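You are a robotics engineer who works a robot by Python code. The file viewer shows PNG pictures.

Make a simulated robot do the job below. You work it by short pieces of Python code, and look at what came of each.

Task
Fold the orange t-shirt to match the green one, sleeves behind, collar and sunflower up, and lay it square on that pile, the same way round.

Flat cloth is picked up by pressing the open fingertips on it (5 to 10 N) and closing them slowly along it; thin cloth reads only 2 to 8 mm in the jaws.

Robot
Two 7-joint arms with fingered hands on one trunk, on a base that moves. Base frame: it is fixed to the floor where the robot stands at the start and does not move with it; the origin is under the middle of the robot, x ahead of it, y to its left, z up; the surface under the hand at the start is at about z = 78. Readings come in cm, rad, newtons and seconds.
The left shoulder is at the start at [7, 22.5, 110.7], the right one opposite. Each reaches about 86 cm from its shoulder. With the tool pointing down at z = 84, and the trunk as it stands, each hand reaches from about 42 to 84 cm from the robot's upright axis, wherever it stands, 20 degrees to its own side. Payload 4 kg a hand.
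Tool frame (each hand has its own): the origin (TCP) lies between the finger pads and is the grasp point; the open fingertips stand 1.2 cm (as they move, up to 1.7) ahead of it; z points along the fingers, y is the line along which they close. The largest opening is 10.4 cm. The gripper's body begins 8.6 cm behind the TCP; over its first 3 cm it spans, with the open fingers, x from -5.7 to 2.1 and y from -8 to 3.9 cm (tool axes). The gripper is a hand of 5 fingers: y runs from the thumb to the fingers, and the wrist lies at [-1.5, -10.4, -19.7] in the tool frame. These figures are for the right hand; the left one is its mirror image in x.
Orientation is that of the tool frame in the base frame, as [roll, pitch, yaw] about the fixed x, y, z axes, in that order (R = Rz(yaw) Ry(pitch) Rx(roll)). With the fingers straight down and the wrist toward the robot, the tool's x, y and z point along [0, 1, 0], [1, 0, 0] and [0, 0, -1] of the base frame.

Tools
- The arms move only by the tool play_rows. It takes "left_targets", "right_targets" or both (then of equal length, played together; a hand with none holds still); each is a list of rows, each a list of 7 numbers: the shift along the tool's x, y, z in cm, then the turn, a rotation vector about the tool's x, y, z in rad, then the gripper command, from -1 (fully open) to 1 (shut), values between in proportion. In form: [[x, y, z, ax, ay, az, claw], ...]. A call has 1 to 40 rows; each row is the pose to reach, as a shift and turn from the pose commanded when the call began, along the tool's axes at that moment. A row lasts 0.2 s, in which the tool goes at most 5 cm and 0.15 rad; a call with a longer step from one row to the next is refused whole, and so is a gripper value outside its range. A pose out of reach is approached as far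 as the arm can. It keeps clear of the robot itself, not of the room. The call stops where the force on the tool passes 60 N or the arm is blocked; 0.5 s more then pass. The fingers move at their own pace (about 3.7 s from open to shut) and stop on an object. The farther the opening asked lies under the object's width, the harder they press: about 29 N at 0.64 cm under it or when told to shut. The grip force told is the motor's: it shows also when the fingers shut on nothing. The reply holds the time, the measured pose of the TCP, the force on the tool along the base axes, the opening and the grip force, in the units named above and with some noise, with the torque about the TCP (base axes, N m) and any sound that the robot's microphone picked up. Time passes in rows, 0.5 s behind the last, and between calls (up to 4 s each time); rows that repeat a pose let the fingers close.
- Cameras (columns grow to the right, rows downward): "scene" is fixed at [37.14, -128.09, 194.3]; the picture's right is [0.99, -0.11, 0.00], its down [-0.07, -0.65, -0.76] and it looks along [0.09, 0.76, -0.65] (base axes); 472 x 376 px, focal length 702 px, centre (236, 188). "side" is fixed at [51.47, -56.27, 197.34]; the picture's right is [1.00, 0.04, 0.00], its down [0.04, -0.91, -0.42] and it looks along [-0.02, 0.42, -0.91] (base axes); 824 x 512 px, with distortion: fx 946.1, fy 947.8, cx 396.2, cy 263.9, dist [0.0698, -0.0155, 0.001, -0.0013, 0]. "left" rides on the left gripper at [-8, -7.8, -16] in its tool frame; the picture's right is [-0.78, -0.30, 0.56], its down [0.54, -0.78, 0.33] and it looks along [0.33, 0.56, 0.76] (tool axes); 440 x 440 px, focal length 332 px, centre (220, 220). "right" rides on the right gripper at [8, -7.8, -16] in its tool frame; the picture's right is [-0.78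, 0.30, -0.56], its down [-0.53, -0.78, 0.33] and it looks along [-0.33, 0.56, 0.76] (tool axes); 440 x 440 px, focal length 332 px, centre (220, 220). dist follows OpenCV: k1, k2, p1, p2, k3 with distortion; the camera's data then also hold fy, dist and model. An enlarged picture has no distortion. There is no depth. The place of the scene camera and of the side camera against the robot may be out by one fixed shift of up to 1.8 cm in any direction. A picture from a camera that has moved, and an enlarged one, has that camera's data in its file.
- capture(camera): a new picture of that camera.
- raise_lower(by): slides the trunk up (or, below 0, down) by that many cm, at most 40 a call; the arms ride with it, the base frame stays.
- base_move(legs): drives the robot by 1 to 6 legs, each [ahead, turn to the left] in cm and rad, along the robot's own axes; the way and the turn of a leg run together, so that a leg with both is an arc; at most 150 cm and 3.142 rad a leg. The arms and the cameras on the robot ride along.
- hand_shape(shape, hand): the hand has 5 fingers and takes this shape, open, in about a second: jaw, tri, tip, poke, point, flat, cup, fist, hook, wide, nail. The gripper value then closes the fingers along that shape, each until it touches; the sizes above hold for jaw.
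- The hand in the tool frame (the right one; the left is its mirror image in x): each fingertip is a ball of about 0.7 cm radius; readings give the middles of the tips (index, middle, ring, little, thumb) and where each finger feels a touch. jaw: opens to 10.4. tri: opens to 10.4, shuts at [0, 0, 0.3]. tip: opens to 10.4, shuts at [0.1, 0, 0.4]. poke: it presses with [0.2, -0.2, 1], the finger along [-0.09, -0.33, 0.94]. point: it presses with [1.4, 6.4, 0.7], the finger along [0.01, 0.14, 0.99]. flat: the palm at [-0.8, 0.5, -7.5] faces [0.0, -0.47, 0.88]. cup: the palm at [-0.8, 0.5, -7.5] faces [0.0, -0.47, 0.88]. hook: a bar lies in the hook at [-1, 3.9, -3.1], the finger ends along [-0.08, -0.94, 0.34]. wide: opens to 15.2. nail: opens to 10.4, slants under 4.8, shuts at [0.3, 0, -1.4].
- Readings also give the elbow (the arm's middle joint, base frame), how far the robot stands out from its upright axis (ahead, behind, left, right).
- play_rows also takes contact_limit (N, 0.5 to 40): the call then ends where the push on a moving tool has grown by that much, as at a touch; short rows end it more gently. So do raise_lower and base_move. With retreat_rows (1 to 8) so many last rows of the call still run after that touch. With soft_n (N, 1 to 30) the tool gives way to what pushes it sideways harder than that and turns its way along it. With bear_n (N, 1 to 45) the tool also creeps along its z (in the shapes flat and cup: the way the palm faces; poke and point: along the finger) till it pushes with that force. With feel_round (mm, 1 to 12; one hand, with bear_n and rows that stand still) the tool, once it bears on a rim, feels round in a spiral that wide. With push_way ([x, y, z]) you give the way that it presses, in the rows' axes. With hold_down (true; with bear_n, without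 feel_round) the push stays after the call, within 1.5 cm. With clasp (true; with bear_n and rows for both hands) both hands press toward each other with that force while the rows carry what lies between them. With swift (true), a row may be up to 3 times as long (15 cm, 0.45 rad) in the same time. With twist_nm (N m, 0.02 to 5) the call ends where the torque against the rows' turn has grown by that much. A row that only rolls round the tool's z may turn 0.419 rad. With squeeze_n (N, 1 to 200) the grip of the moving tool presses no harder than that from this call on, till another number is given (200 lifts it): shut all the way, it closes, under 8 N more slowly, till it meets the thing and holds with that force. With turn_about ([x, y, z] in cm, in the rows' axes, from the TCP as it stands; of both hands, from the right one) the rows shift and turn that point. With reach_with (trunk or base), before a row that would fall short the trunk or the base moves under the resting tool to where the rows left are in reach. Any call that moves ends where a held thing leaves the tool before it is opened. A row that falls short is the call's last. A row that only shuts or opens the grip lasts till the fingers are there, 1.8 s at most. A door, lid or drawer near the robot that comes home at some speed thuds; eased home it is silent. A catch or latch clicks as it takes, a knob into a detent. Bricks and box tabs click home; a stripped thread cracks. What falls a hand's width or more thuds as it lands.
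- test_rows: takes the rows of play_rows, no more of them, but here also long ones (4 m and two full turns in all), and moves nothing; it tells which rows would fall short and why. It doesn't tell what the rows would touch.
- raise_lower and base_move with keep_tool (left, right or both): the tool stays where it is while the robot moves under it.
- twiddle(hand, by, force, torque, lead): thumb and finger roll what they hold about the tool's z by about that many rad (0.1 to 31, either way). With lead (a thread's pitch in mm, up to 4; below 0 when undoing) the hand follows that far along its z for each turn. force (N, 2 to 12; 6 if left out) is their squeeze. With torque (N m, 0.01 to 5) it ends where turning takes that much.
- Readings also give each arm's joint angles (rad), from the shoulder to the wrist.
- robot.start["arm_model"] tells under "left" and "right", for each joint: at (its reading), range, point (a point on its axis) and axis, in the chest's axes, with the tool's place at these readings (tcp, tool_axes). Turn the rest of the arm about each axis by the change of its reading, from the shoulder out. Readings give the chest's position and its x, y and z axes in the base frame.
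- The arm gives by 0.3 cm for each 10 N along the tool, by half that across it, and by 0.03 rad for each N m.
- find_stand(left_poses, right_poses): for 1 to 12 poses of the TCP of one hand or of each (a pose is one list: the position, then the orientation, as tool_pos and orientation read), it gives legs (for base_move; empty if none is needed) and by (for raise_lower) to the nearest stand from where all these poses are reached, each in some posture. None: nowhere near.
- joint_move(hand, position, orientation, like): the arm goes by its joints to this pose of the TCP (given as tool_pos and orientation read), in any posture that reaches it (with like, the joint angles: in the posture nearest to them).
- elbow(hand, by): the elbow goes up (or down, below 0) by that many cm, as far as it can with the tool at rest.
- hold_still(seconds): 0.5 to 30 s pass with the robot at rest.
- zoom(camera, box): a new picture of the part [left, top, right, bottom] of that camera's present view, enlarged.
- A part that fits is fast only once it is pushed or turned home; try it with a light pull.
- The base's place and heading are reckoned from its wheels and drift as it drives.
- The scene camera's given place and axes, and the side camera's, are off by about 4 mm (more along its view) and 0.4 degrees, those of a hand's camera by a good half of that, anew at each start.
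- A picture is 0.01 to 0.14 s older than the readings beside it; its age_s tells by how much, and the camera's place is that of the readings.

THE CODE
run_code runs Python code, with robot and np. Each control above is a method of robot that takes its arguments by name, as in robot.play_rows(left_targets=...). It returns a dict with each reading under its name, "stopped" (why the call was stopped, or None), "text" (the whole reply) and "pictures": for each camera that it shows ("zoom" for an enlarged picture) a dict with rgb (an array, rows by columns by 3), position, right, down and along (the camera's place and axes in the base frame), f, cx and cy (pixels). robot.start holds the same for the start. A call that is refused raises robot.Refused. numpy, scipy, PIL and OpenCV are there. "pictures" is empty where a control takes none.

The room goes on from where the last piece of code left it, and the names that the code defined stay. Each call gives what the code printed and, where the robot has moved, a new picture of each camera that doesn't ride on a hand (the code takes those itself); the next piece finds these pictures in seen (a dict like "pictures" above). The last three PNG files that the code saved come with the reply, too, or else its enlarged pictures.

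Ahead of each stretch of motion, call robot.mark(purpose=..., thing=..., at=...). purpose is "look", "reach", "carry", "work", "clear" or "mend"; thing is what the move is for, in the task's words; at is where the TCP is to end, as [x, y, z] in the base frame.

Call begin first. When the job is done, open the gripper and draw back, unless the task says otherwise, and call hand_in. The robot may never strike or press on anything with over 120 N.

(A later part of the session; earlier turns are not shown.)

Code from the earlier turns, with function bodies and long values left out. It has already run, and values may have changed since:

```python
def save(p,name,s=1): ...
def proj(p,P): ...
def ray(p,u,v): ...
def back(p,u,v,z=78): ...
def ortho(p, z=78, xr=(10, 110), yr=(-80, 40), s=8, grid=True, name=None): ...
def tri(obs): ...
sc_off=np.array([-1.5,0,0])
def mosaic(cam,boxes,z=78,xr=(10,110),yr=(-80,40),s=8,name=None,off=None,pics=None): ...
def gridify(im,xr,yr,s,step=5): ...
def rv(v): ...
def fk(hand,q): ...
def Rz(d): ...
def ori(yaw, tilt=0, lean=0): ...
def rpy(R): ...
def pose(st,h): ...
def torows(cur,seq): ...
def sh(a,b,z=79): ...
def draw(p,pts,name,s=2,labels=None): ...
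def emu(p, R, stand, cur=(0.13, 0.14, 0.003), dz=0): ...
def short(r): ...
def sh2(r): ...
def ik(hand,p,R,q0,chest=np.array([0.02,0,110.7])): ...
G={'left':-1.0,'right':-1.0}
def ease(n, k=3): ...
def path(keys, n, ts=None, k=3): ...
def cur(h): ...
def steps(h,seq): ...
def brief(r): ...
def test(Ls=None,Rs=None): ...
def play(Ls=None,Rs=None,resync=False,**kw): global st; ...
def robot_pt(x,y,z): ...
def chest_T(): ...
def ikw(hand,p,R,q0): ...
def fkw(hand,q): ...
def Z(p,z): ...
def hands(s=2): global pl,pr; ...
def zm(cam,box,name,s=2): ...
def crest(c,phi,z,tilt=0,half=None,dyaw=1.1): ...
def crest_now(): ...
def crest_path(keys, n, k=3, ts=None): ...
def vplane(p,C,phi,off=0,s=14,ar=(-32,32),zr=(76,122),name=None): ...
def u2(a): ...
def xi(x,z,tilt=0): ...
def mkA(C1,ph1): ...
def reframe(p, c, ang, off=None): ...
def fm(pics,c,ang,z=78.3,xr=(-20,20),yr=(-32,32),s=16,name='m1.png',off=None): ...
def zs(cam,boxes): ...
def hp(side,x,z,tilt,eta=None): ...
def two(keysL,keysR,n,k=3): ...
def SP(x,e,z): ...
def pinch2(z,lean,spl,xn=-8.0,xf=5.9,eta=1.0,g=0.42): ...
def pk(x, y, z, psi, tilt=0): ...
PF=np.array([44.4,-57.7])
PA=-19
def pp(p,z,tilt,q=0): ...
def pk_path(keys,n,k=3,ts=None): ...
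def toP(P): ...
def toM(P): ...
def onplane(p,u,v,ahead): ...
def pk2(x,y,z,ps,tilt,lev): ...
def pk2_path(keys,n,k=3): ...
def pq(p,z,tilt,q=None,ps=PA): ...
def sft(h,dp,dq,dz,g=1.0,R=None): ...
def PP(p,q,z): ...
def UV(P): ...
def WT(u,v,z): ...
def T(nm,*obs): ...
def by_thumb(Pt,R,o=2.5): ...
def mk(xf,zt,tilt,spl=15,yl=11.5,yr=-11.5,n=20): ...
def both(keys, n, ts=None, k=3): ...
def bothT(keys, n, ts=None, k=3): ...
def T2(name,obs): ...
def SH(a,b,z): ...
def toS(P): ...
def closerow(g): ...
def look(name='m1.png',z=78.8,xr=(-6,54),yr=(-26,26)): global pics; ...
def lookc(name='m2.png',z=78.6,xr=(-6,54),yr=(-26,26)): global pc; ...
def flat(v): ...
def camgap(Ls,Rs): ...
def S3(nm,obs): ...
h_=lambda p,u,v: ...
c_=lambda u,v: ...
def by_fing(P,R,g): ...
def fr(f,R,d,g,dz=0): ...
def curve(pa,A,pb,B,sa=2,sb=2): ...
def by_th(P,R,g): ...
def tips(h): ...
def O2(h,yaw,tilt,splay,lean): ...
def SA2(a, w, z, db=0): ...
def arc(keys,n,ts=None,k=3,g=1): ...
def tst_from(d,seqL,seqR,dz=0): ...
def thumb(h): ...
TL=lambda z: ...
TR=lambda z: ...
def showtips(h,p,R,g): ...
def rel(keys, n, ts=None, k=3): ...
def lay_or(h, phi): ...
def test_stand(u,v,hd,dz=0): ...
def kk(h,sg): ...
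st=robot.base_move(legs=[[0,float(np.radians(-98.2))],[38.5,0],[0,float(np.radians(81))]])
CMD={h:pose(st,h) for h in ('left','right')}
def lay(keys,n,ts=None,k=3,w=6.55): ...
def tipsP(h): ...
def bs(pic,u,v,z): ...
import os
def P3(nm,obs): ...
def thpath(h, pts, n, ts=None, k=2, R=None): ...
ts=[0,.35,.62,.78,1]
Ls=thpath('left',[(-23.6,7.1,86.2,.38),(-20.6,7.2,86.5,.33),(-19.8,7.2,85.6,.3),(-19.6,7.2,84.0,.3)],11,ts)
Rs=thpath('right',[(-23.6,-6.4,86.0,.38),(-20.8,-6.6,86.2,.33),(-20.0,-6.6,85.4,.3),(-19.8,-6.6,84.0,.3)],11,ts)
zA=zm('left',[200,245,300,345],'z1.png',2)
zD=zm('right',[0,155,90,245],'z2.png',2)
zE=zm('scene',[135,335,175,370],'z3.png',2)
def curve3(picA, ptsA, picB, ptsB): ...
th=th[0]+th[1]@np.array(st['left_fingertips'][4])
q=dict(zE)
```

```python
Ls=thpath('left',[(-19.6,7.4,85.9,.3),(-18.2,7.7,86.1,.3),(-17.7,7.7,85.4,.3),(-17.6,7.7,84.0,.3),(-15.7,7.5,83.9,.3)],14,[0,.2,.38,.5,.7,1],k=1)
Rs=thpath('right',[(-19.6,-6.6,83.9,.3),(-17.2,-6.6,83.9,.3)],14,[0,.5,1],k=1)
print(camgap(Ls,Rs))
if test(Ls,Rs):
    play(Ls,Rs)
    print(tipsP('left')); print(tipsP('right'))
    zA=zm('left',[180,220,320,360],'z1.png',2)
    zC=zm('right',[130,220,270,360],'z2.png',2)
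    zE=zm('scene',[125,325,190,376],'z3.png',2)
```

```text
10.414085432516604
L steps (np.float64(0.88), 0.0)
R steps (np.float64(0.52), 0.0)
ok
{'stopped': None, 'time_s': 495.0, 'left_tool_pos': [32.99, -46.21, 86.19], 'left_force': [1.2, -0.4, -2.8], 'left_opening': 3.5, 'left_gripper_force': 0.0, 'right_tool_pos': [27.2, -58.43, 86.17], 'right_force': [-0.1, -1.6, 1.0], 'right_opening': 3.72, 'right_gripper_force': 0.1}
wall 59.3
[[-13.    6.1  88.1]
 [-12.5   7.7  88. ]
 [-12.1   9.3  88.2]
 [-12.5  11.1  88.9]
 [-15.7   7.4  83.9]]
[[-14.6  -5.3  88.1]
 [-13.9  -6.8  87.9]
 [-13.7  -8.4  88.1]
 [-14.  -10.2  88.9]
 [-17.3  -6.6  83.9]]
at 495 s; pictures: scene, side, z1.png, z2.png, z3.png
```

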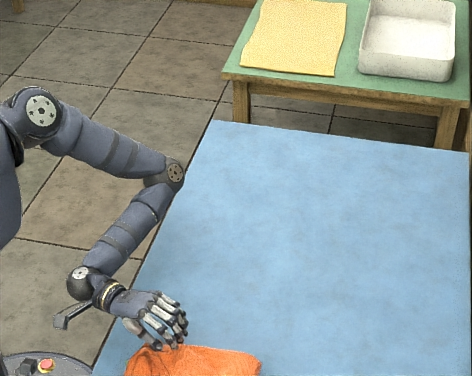

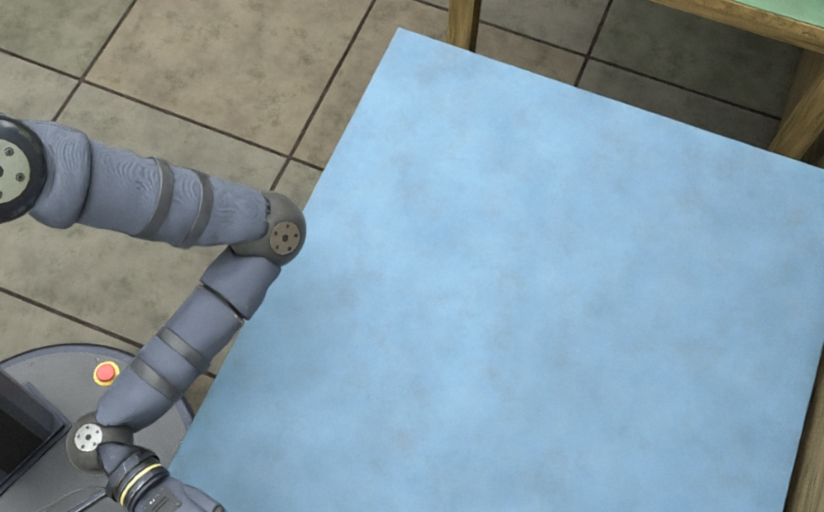

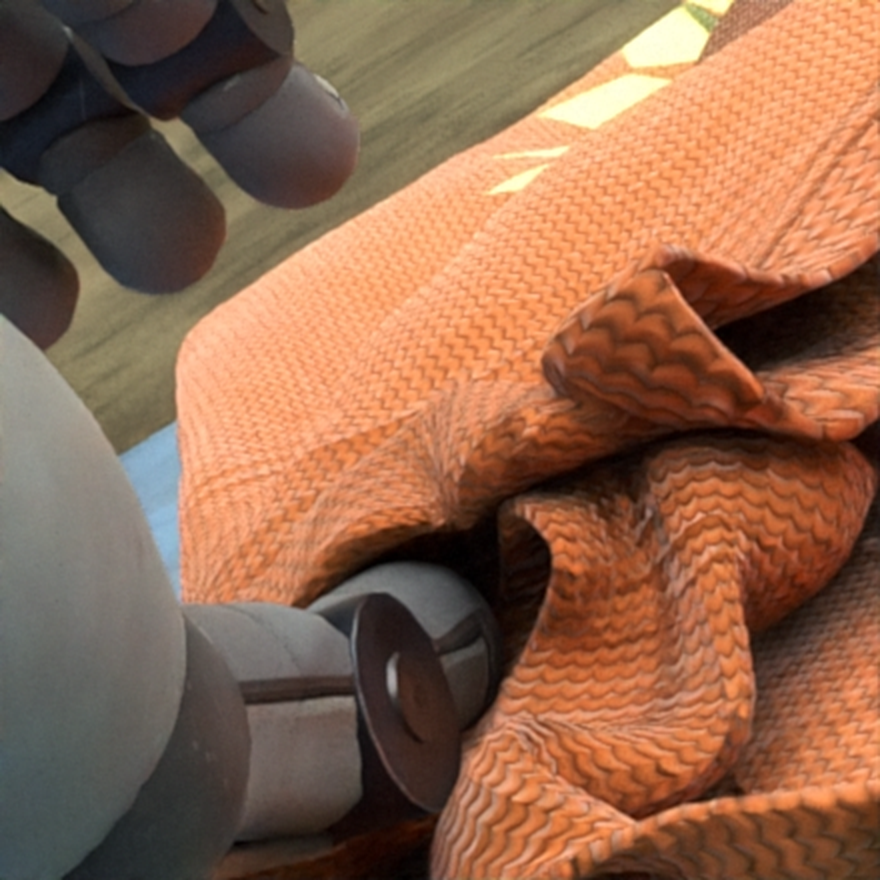

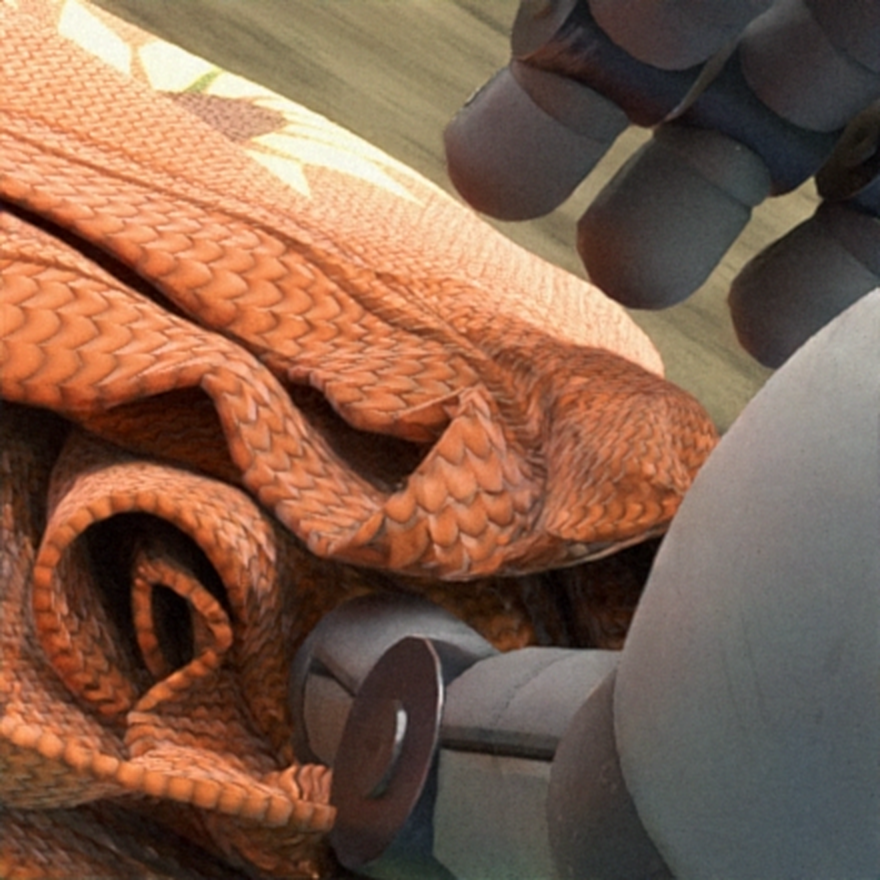

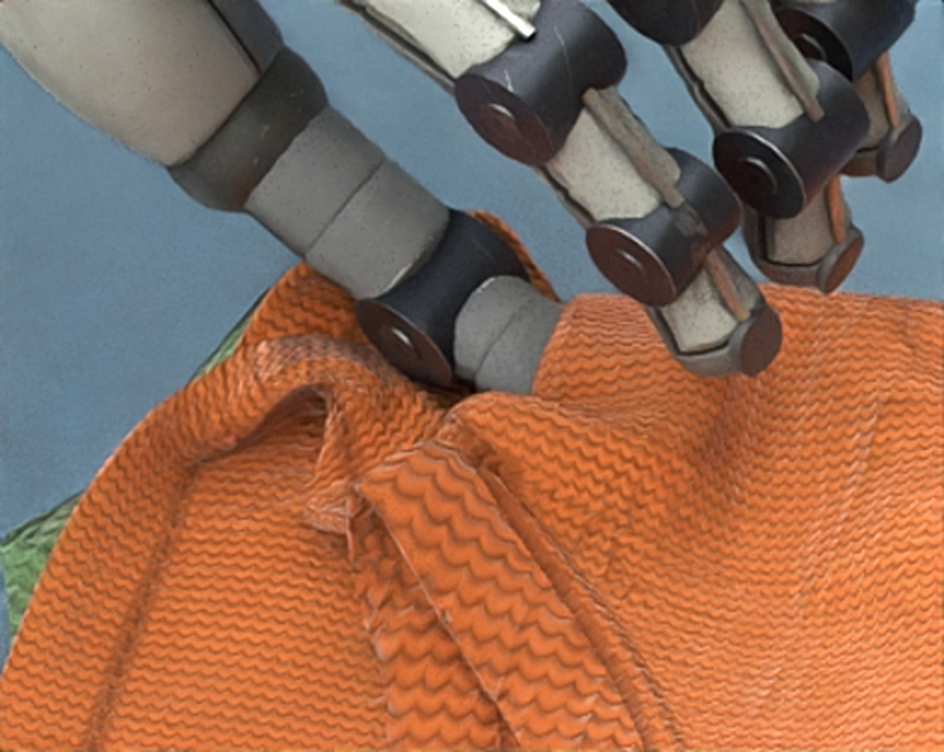

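```python
def thseq(h,pts):
    R=CMD[h][1]; return [(by_th(PP(p,q,z),R,g),R,g) for p,q,z,g in pts]
gs=[.4,.5,.6,.7,.8,.9,1,1,1]
Ls=thseq('left',[(-15.7+0.7*min(1,(i+1)/4),7.5-0.2*min(1,(i+1)/4),83.9+0.5*min(1,(i+1)/4),g) for i,g in enumerate(gs)]+[(-15.1,7.3,84.8,1),(-15.4,7.3,85.4,1),(-15.8,7.4,86.0,1),(-16.1,7.4,86.3,1)])
Rs=thseq('right',[(-17.2+0.3*min(1,(i+1)/4),-6.6,83.9+0.9*min(1,(i+1)/4),g) for i,g in enumerate(gs)]+[(-16.95,-6.6,85.1,1),(-17.1,-6.6,85.6,1),(-17.3,-6.6,86.1,1),(-17.5,-6.6,86.3,1)])
print(camgap(Ls,Rs))
if test(Ls,Rs):
    play(Ls,Rs)
    print(tipsP('left')); print(tipsP('right'))
    zA=zm('left',[160,110,440,390],'z1.png',2)
    zC=zm('right',[0,110,280,390],'z2.png',2)
    zE=zm('scene',[115,305,215,376],'z3.png',2)
```

```text
10.785233844590019
L steps (np.float64(0.73), 0.0)
R steps (np.float64(0.54), 0.0)
ok
{'stopped': None, 'time_s': 499.3, 'left_tool_pos': [31.74, -45.57, 87.12], 'left_force': [2.6, -0.5, -3.4], 'left_opening': 0.23, 'left_gripper_force': 29.4, 'right_tool_pos': [25.9, -58.25, 87.05], 'right_force': [-0.4, -1.8, 0.6], 'right_opening': 0.23, 'right_gripper_force': 28.9}
wall 116.3
[[-15.1   6.6  87.8]
 [-15.2   8.3  87.3]
 [-14.6   9.9  87.2]
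 [-15.1  11.7  88.1]
 [-16.    7.2  87.2]]
[[-16.7  -5.8  87.6]
 [-16.1  -7.5  87.6]
 [-16.1  -9.   87.2]
 [-16.5 -10.8  88. ]
 [-17.2  -6.8  87.4]]
at 500 s; pictures: scene, side, z1.png, z2.png, z3.png
```

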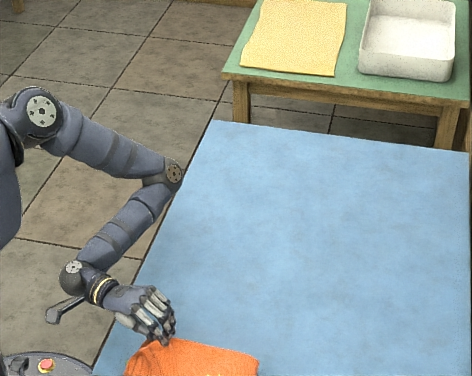

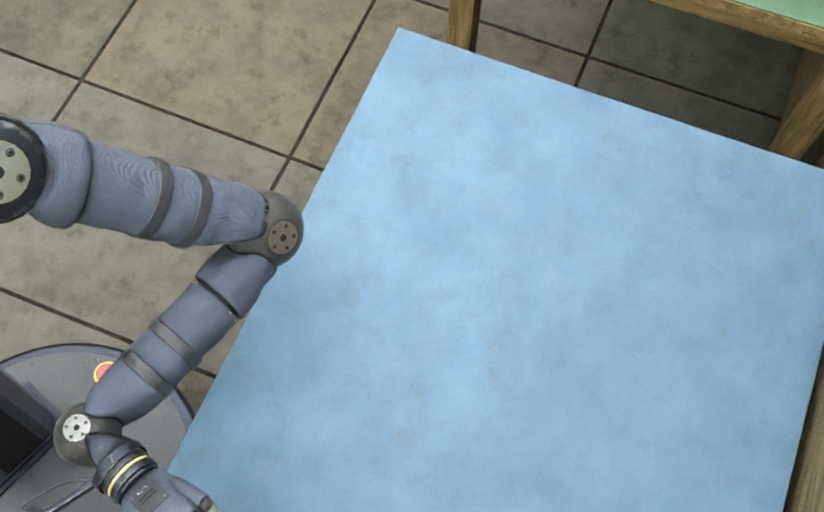

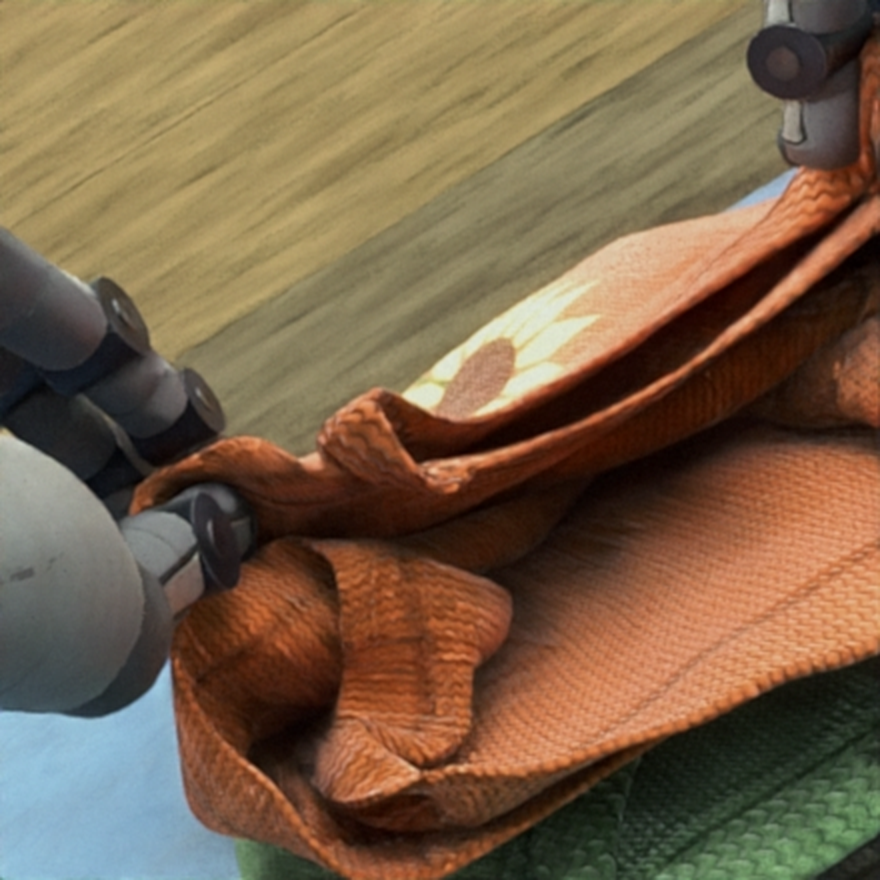

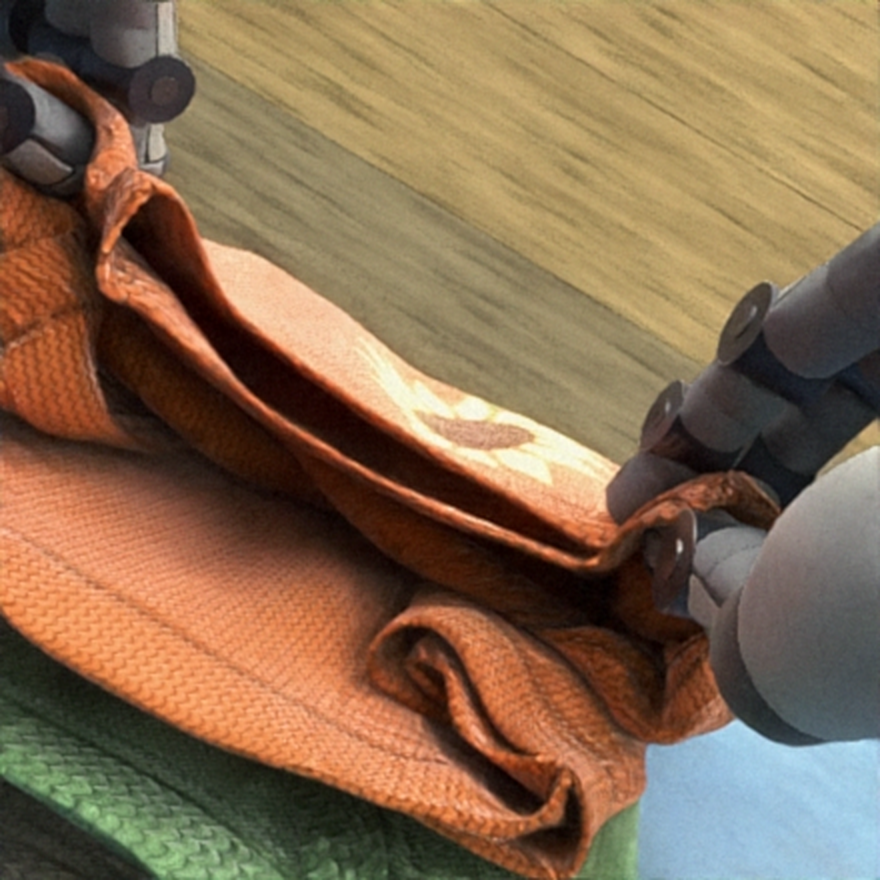

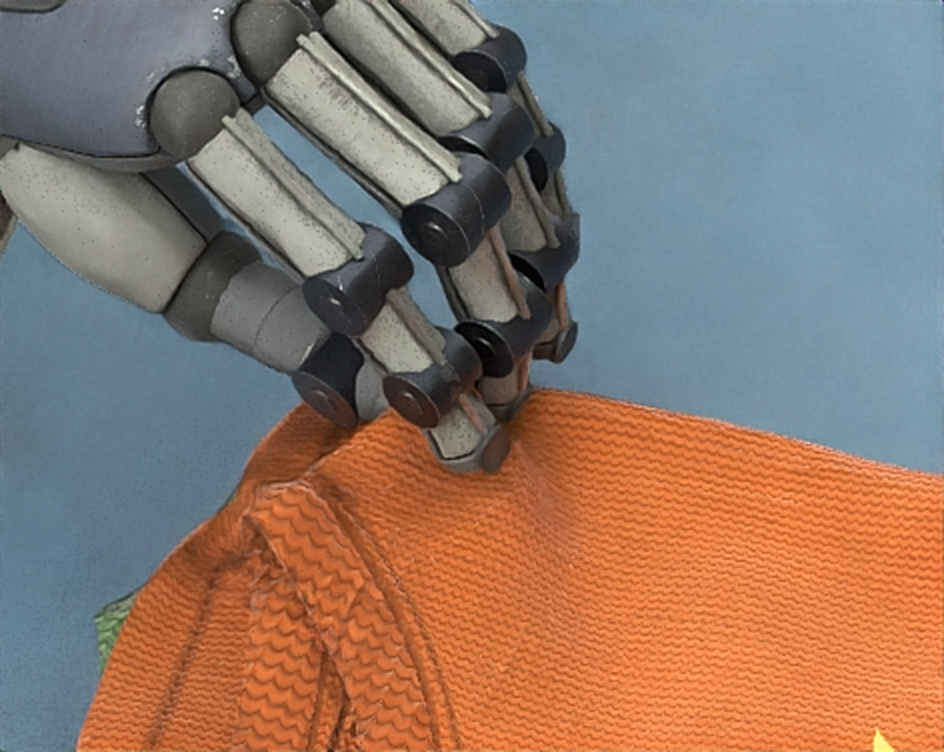

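```python
P3('L tip top',[h_(zA,380,392),h_(zC,160,185)])
P3('L tip low',[h_(zA,440,487),h_(zC,110,292)])
zF=zm('left',[280,185,370,260],'z1.png',2)
zG=zm('right',[105,205,200,280],'z2.png',2)
z4=zm('scene',[115,300,275,376],'z6.png',2); os.remove('z6.png')
fm([z4],PF,PA,z=84.5,xr=(-26,8),yr=(-2,16),s=28,name='m3.png',off=sc_off)
P3('disc',[h_(zA,478,380),h_(zC,475,433)])
```

```text
L tip top [-19.58   3.72  88.12] [0.14 0.14]
L tip low [-19.26   3.65  86.26] [0.24 0.24]
disc [-5.44 -0.74 84.98] [0.23 0.23]
at 500 s; pictures: z1.png, z2.png, m3.png
```

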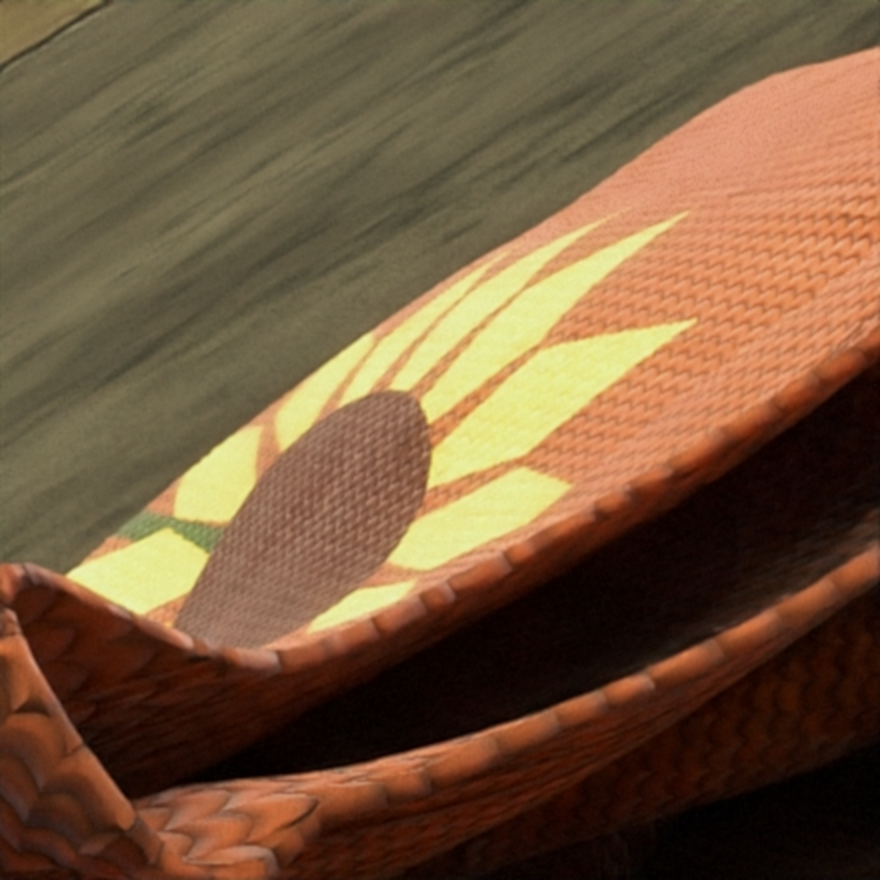

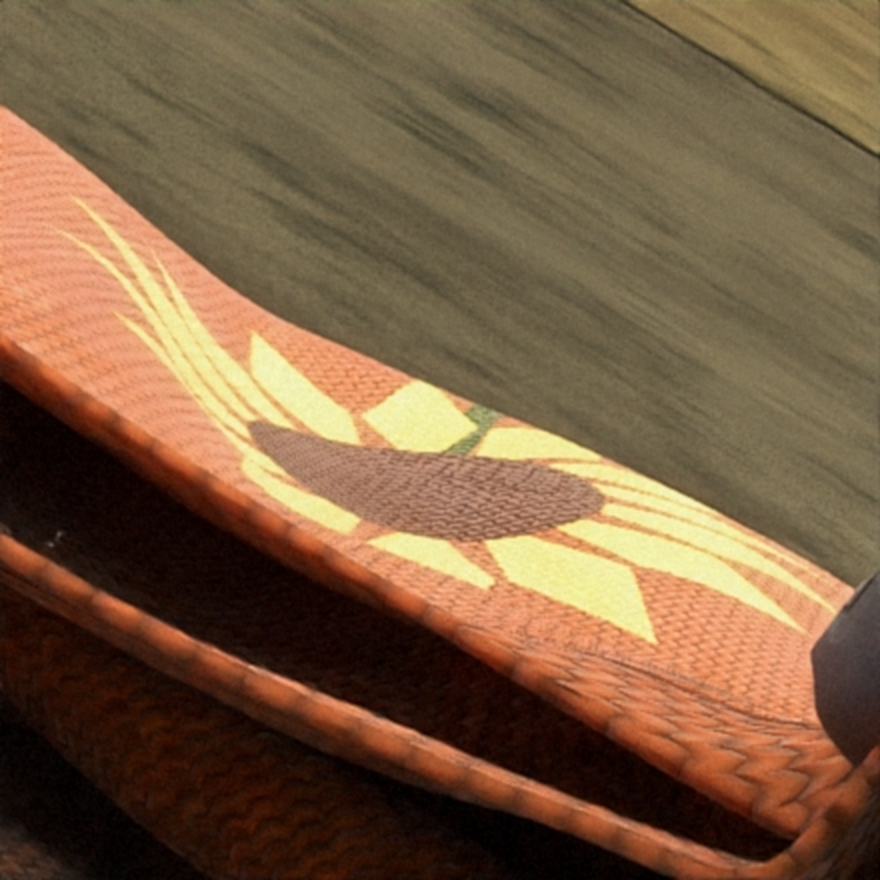

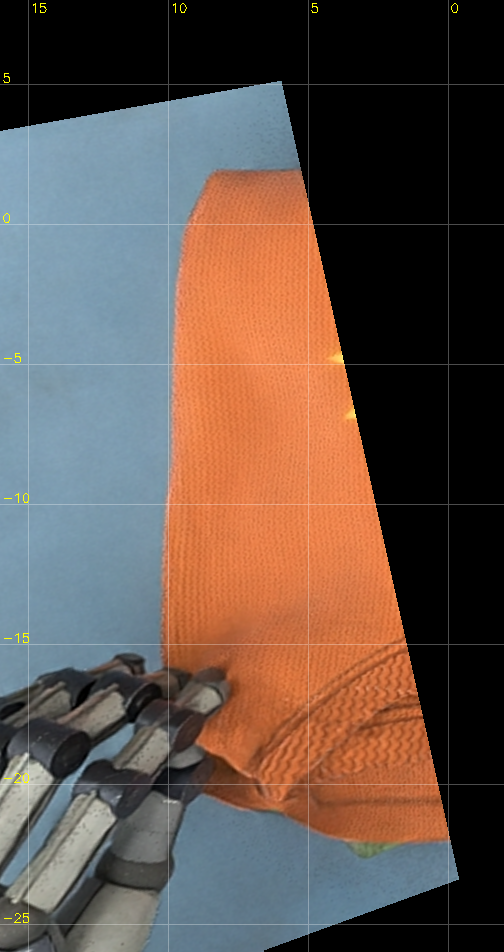

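```python
Ls=thpath('left',[(-18.2,7.8,86.4,1),(-20.2,8.1,86.0,1)],10,k=2)
Rs=thpath('right',[(-19.3,-6.65,86.4,1),(-20.9,-6.7,86.0,1)],10,k=2)
print(camgap(Ls,Rs))
if test(Ls,Rs):
    robot.mark(purpose='work',thing='orange t-shirt (draw the collar half even with the green one)',at=list(map(float,Rs[-1][0])))
    play(Ls,Rs)
    print(tipsP('left')); print(tipsP('right'))
    hands(2)
    z4=zm('scene',[105,300,275,376],'z6.png',2); os.remove('z6.png')
    fm([z4],PF,PA,z=84,xr=(-28,6),yr=(-2,16),s=28,name='m3.png',off=sc_off)
```

```text
11.224446004471606
L steps (np.float64(0.53), 0.0)
R steps (np.float64(0.44), 0.0)
ok
{'stopped': None, 'time_s': 501.9, 'left_tool_pos': [28.11, -43.56, 86.76], 'left_force': [1.7, -1.6, -1.5], 'left_opening': 0.11, 'left_gripper_force': 29.1, 'right_tool_pos': [22.64, -57.27, 86.82], 'right_force': [0.5, -1.8, -0.1], 'right_opening': 0.23, 'right_gripper_force': 29.3}
wall 109.9
[[-19.4   6.9  87.4]
 [-19.4   9.   86.9]
 [-18.9  10.7  86.9]
 [-19.2  12.4  87.7]
 [-20.2   7.7  87.1]]
[[-20.1  -6.   87.4]
 [-19.5  -7.6  87.3]
 [-19.5  -9.2  86.9]
 [-19.9 -10.9  87.8]
 [-20.6  -6.9  87.2]]
at 503 s; pictures: scene, side, l.png, r.png, m3.png
```

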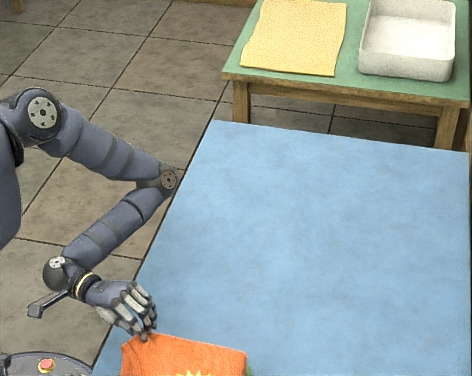

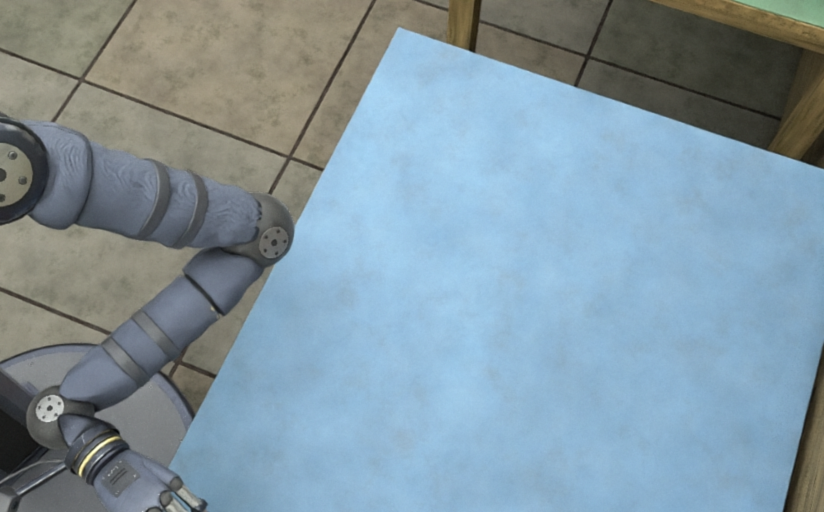

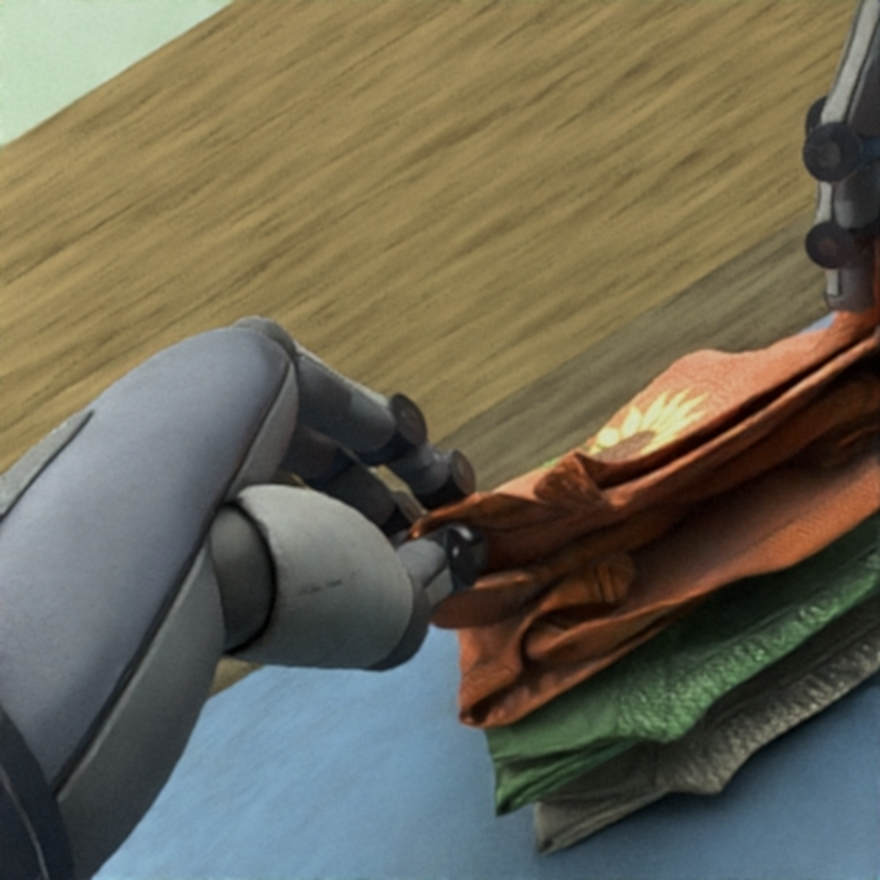

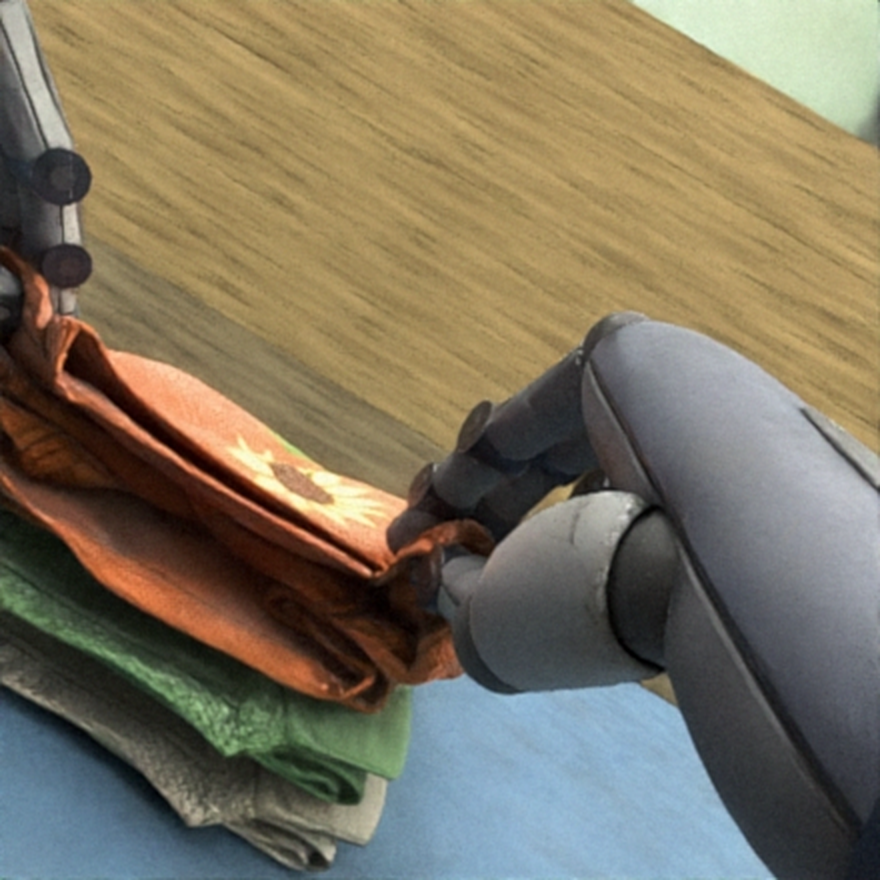

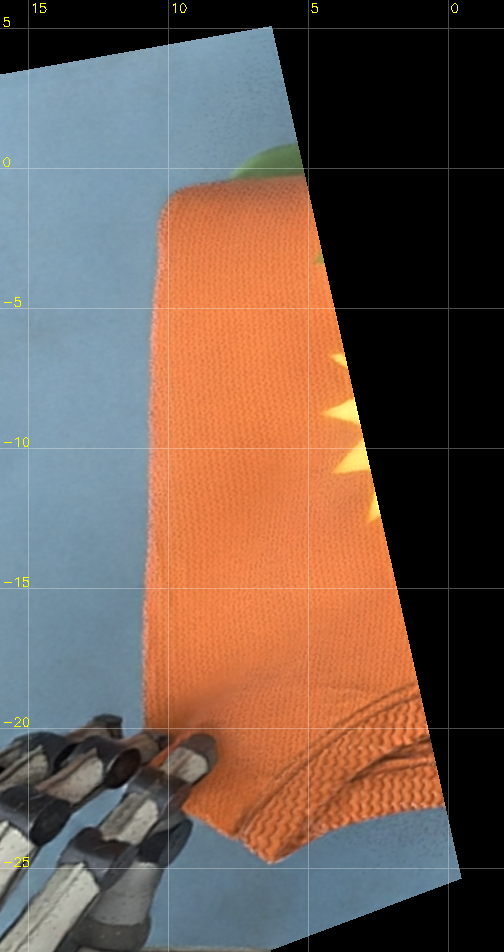

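```python
def relseq(p,q):
    return [(p,q,85.6,1),(p,q,85.1,1),(p,q,84.8,1),(p,q,84.8,.9),(p,q,84.9,.8),(p-.2,q,84.9,.7),(p-.7,q,84.9,.6),(p-1.5,q,84.9,.5),(p-2.5,q,84.9,.42),(p-3.6,q,85.0,.4),(p-4.7,q,85.2,.4),(p-5.6,q,85.7,.4),(p-6.2,q,86.4,.4)]
Ls=thseq('left',relseq(-20.2,8.1)); Rs=thseq('right',relseq(-20.9,-6.7))
print(camgap(Ls,Rs))
if test(Ls,Rs):
    robot.mark(purpose='clear',thing='orange t-shirt (let go of the shoulders)',at=list(map(float,Rs[-1][0])))
    play(Ls,Rs)
    hands(2)
    z4=zm('scene',[105,300,275,376],'z6.png',2); os.remove('z6.png')
    fm([z4],PF,PA,z=84,xr=(-28,6),yr=(-2,16),s=28,name='m3.png',off=sc_off)
    print(st['left_elbow'],st['right_elbow'])
```

```text
11.436866051557764
L steps (np.float64(1.12), 0.0)
R steps (np.float64(1.12), 0.0)
ok
{'stopped': None, 'time_s': 510.6, 'left_tool_pos': [22.98, -41.99, 88.49], 'left_force': [1.8, -1.3, -1.7], 'left_opening': 3.08, 'left_gripper_force': 0.1, 'right_tool_pos': [17.62, -55.24, 88.45], 'right_force': [0.7, -0.9, 0.4], 'right_opening': 3.0, 'right_gripper_force': 0.1}
wall 115.4
[28.7, -5.0, 89.5] [-35.5, -58.6, 89.5]
at 511 s; pictures: scene, side, l.png, r.png, m3.png
```

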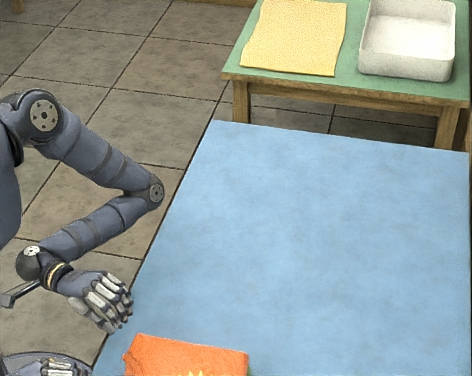

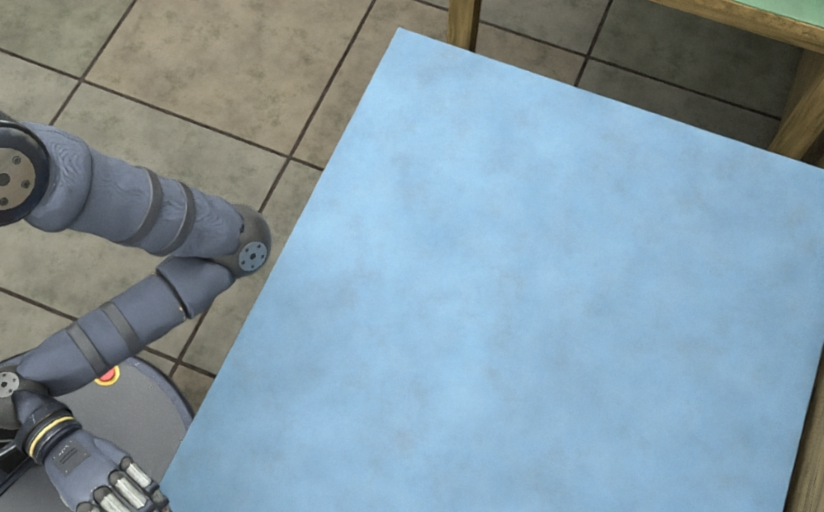

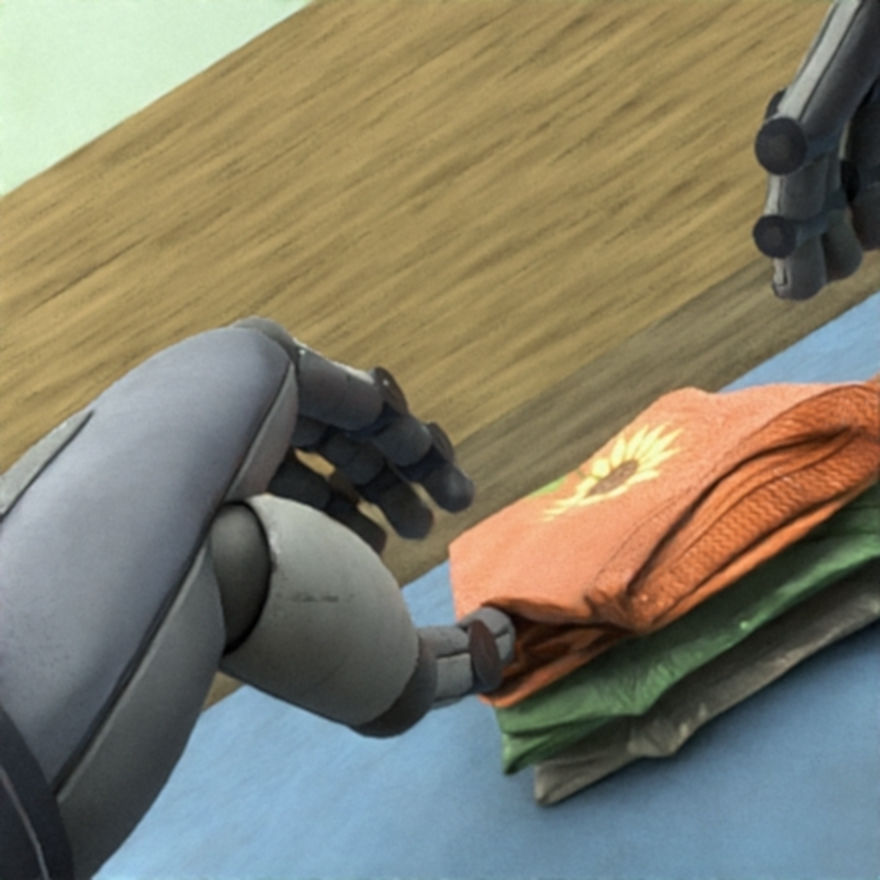

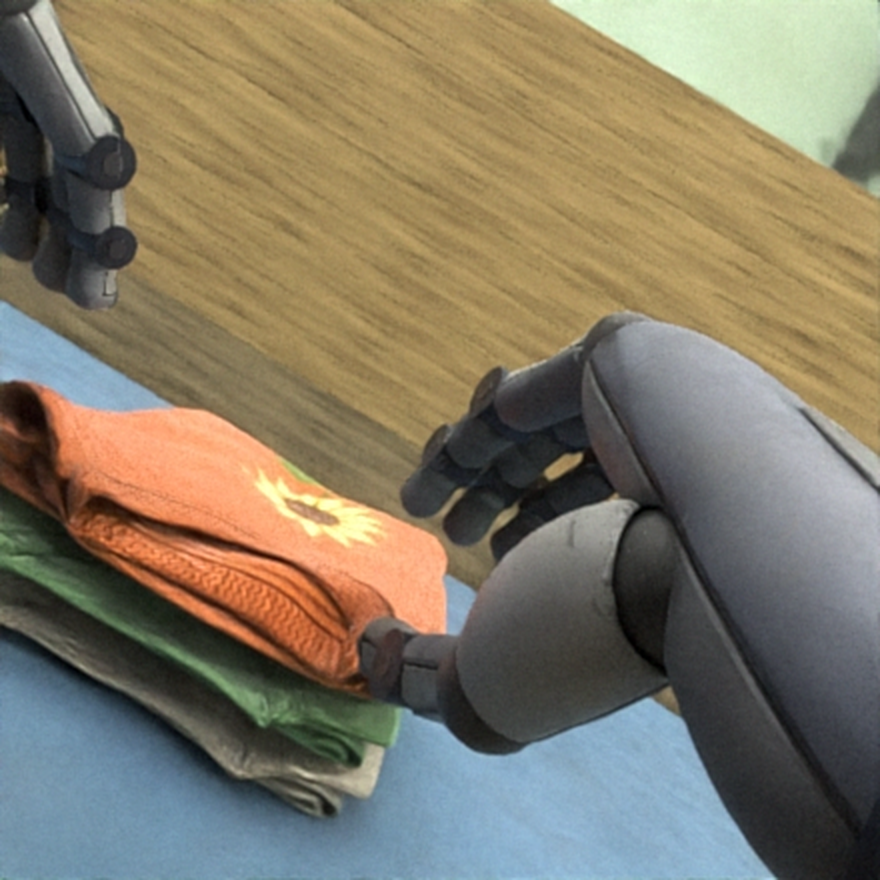

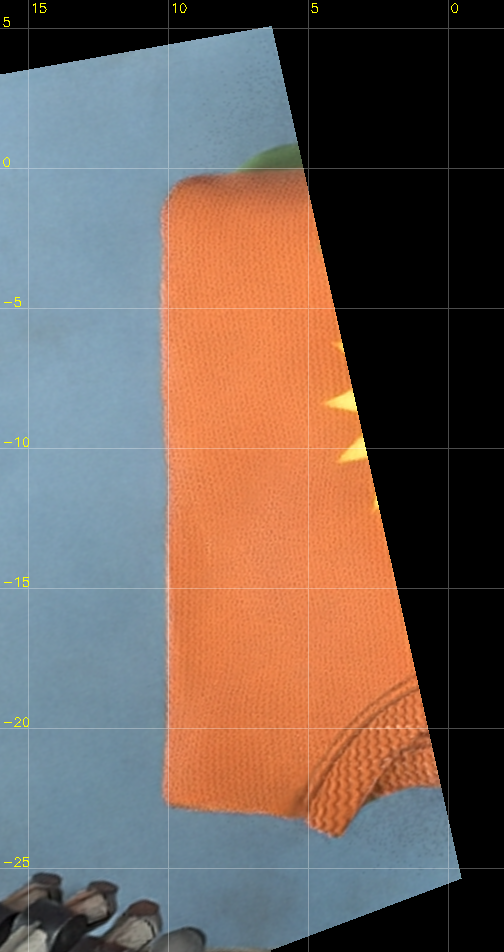

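```python
def kk(h,q):
    p,R=CMD[h]
    return [(p,R,G[h]),(PP(-25,q,96),lay_or(h,30),0.0),(PP(-19.5,q*1.15,105),lay_or(h,0),-0.6)]
Ls=path(kk('left',8.3),14,ts=[0,.45,1]); Rs=path(kk('right',-7.4),14,ts=[0,.45,1])
print(camgap(Ls,Rs))
if test(Ls,Rs):
    robot.mark(purpose='clear',thing='orange t-shirt (hands up and away from the pile)',at=list(map(float,Rs[-1][0])))
    play(Ls,Rs)
    hands(2)
    z3=zm('scene',[100,280,280,376],'z3.png',2)
```

```text
11.506928515540691
L steps (np.float64(1.9), 0.087)
R steps (np.float64(1.86), 0.087)
{'left hand would fall short': "row 3, 4, 5, 6, 7, 8, 9, 10, 11, 12, 13, 14 (row 3: the arm would meet the robot's body; short by 1.2 cm and 0.052 rad; another posture of the arm reaches the last pose; with reach_with the robot looks for a place from which the rows are in reach)"}
at 511 s; pictures: scene, side
```

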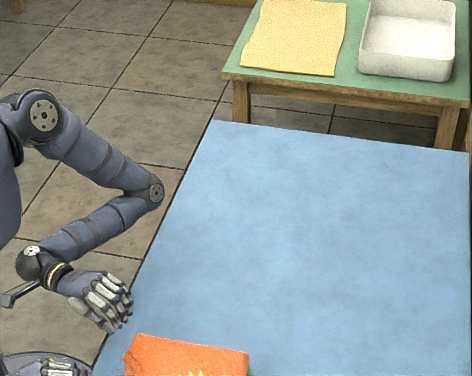

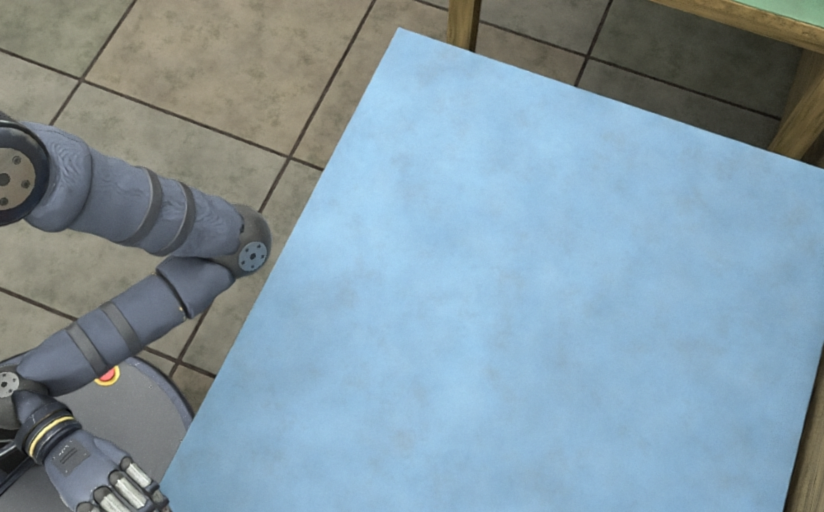

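```python
def kk(h,q):
    p,R=CMD[h]
    return [(p,R,G[h]),(PP(-23,q,92.5),lay_or(h,46),0.25),(PP(-18.5,q*1.08,98.5),lay_or(h,26),-0.2),(PP(-17.5,q*1.15,105),lay_or(h,0),-0.6)]
ts=[0,.23,.6,1]
Ls=path(kk('left',8.3),15,ts=ts); Rs=path(kk('right',-7.3),15,ts=ts)
print(camgap(Ls,Rs))
for p,R,g in Ls[:7]: print(toP(p+R@np.array([0,-(10.37*(1-g)/4+0.75),0.28])),end=' ')
if test(Ls,Rs):
    robot.mark(purpose='clear',thing='orange t-shirt (hands up and away from the pile)',at=list(map(float,Rs[-1][0])))
    play(Ls,Rs)
    hands(2)
    z3=zm('scene',[100,280,280,376],'z3.png',2)
```

```text
11.57265430435365
[-26.24   8.15  86.76] [-25.91   8.25  87.47] [-25.39   8.4   88.52] [-24.67   8.59  89.9 ] [-23.96   8.79  91.23] [-23.13   8.99  92.55] [-22.32   9.18  93.9 ] L steps (np.float64(1.82), 0.095)
R steps (np.float64(1.84), 0.095)
{'left hand would fall short': "row 4, 5, 6, 7, 8, 9, 10, 11, 12, 13, 14, 15 (row 4: the arm would meet the robot's body; short by 1.8 cm and 0.035 rad; another posture of the arm reaches the last pose; with reach_with the robot looks for a place from which the rows are in reach)"}
at 511 s; pictures: scene, side
```

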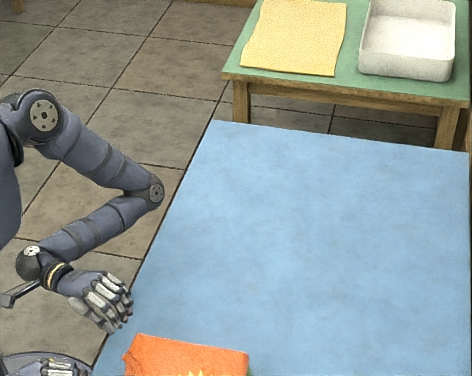

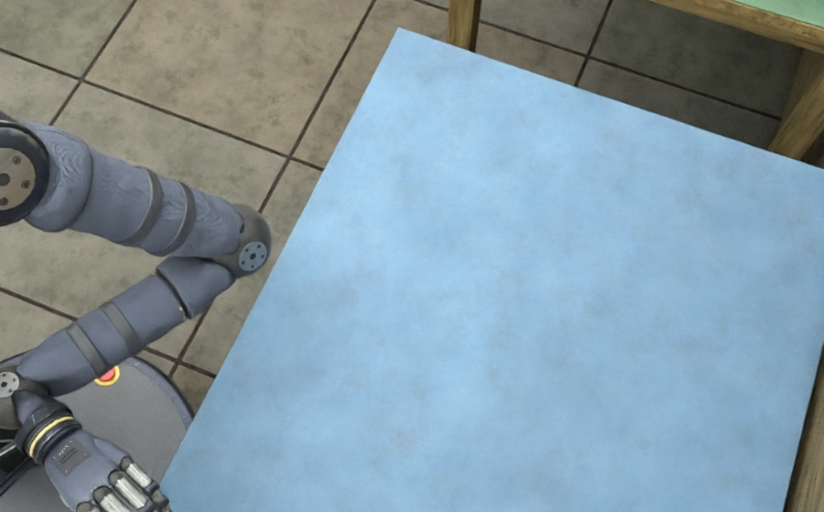

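```python
print(st['left_joint angles'],st['right_joint angles'])
def mk(h,spec):
    p,R=CMD[h]; sg=-1 if h=='left' else 1
    return [(p,R,G[h])]+[(PP(a,q,z),Rz(sg*s)@lay_or(h,phi),g) for a,q,z,phi,s,g in spec]
cands={
 'a':[(-22,9.5,91,50,10,.25),(-16,10,96,36,12,-.2),(-17.5,9.5,105,0,0,-.6)],
 'b':[(-23,11,91.5,48,20,.25),(-19,12,97,28,22,-.2),(-17.5,10,105,0,8,-.6)],
 'c':[(-21,8.5,90.3,52,0,.35),(-14,8.5,94,44,0,0),(-15,9.5,105,0,0,-.6)],
 'd':[(-21.5,9,90.6,52,5,.35),(-15,9.5,95,40,6,0),(-16.5,9.5,105,0,0,-.6)],
}
for k_,spec in cands.items():
    Ls=path(mk('left',spec),16,ts=[0,.2,.5,1]); print(k_); test(Ls)
```

```text
[0.461, 0.586, -1.679, 2.325, -1.218, -1.703, 1.501] [-0.258, 0.686, -0.454, 2.279, -0.265, -0.096, 0.766]
a
L steps (np.float64(2.4), 0.102)
{'left hand would fall short': 'row 7, 8, 9, 10, 11, 12, 13, 14, 15, 16 (row 7: joint 4 at its end (1 is at the shoulder); short by 2.2 cm and 0.07 rad; another posture of the arm reaches the last pose; with reach_with the robot looks for a place from which the rows are in reach)'}
b
L steps (np.float64(1.95), 0.136)
{'left hand would fall short': 'row 5, 6, 7, 8, 9, 10, 11, 12, 13, 14, 15, 16 (row 5: joint 4 at its end (1 is at the shoulder); short by 1.9 cm and 0.087 rad; another posture of the arm reaches the last pose; with reach_with the robot looks for a place from which the rows are in reach)'}
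c
L steps (np.float64(2.52), 0.118)
ok
d
L steps (np.float64(2.45), 0.109)
{'left hand would fall short': 'row 9, 10, 11, 12, 13, 14, 15, 16 (row 9: joint 4 at its end (1 is at the shoulder); short by 0.5 cm and 0.035 rad; another posture of the arm reaches the last pose; with reach_with the robot looks for a place from which the rows are in reach)'}
at 511 s; pictures: scene, side
```

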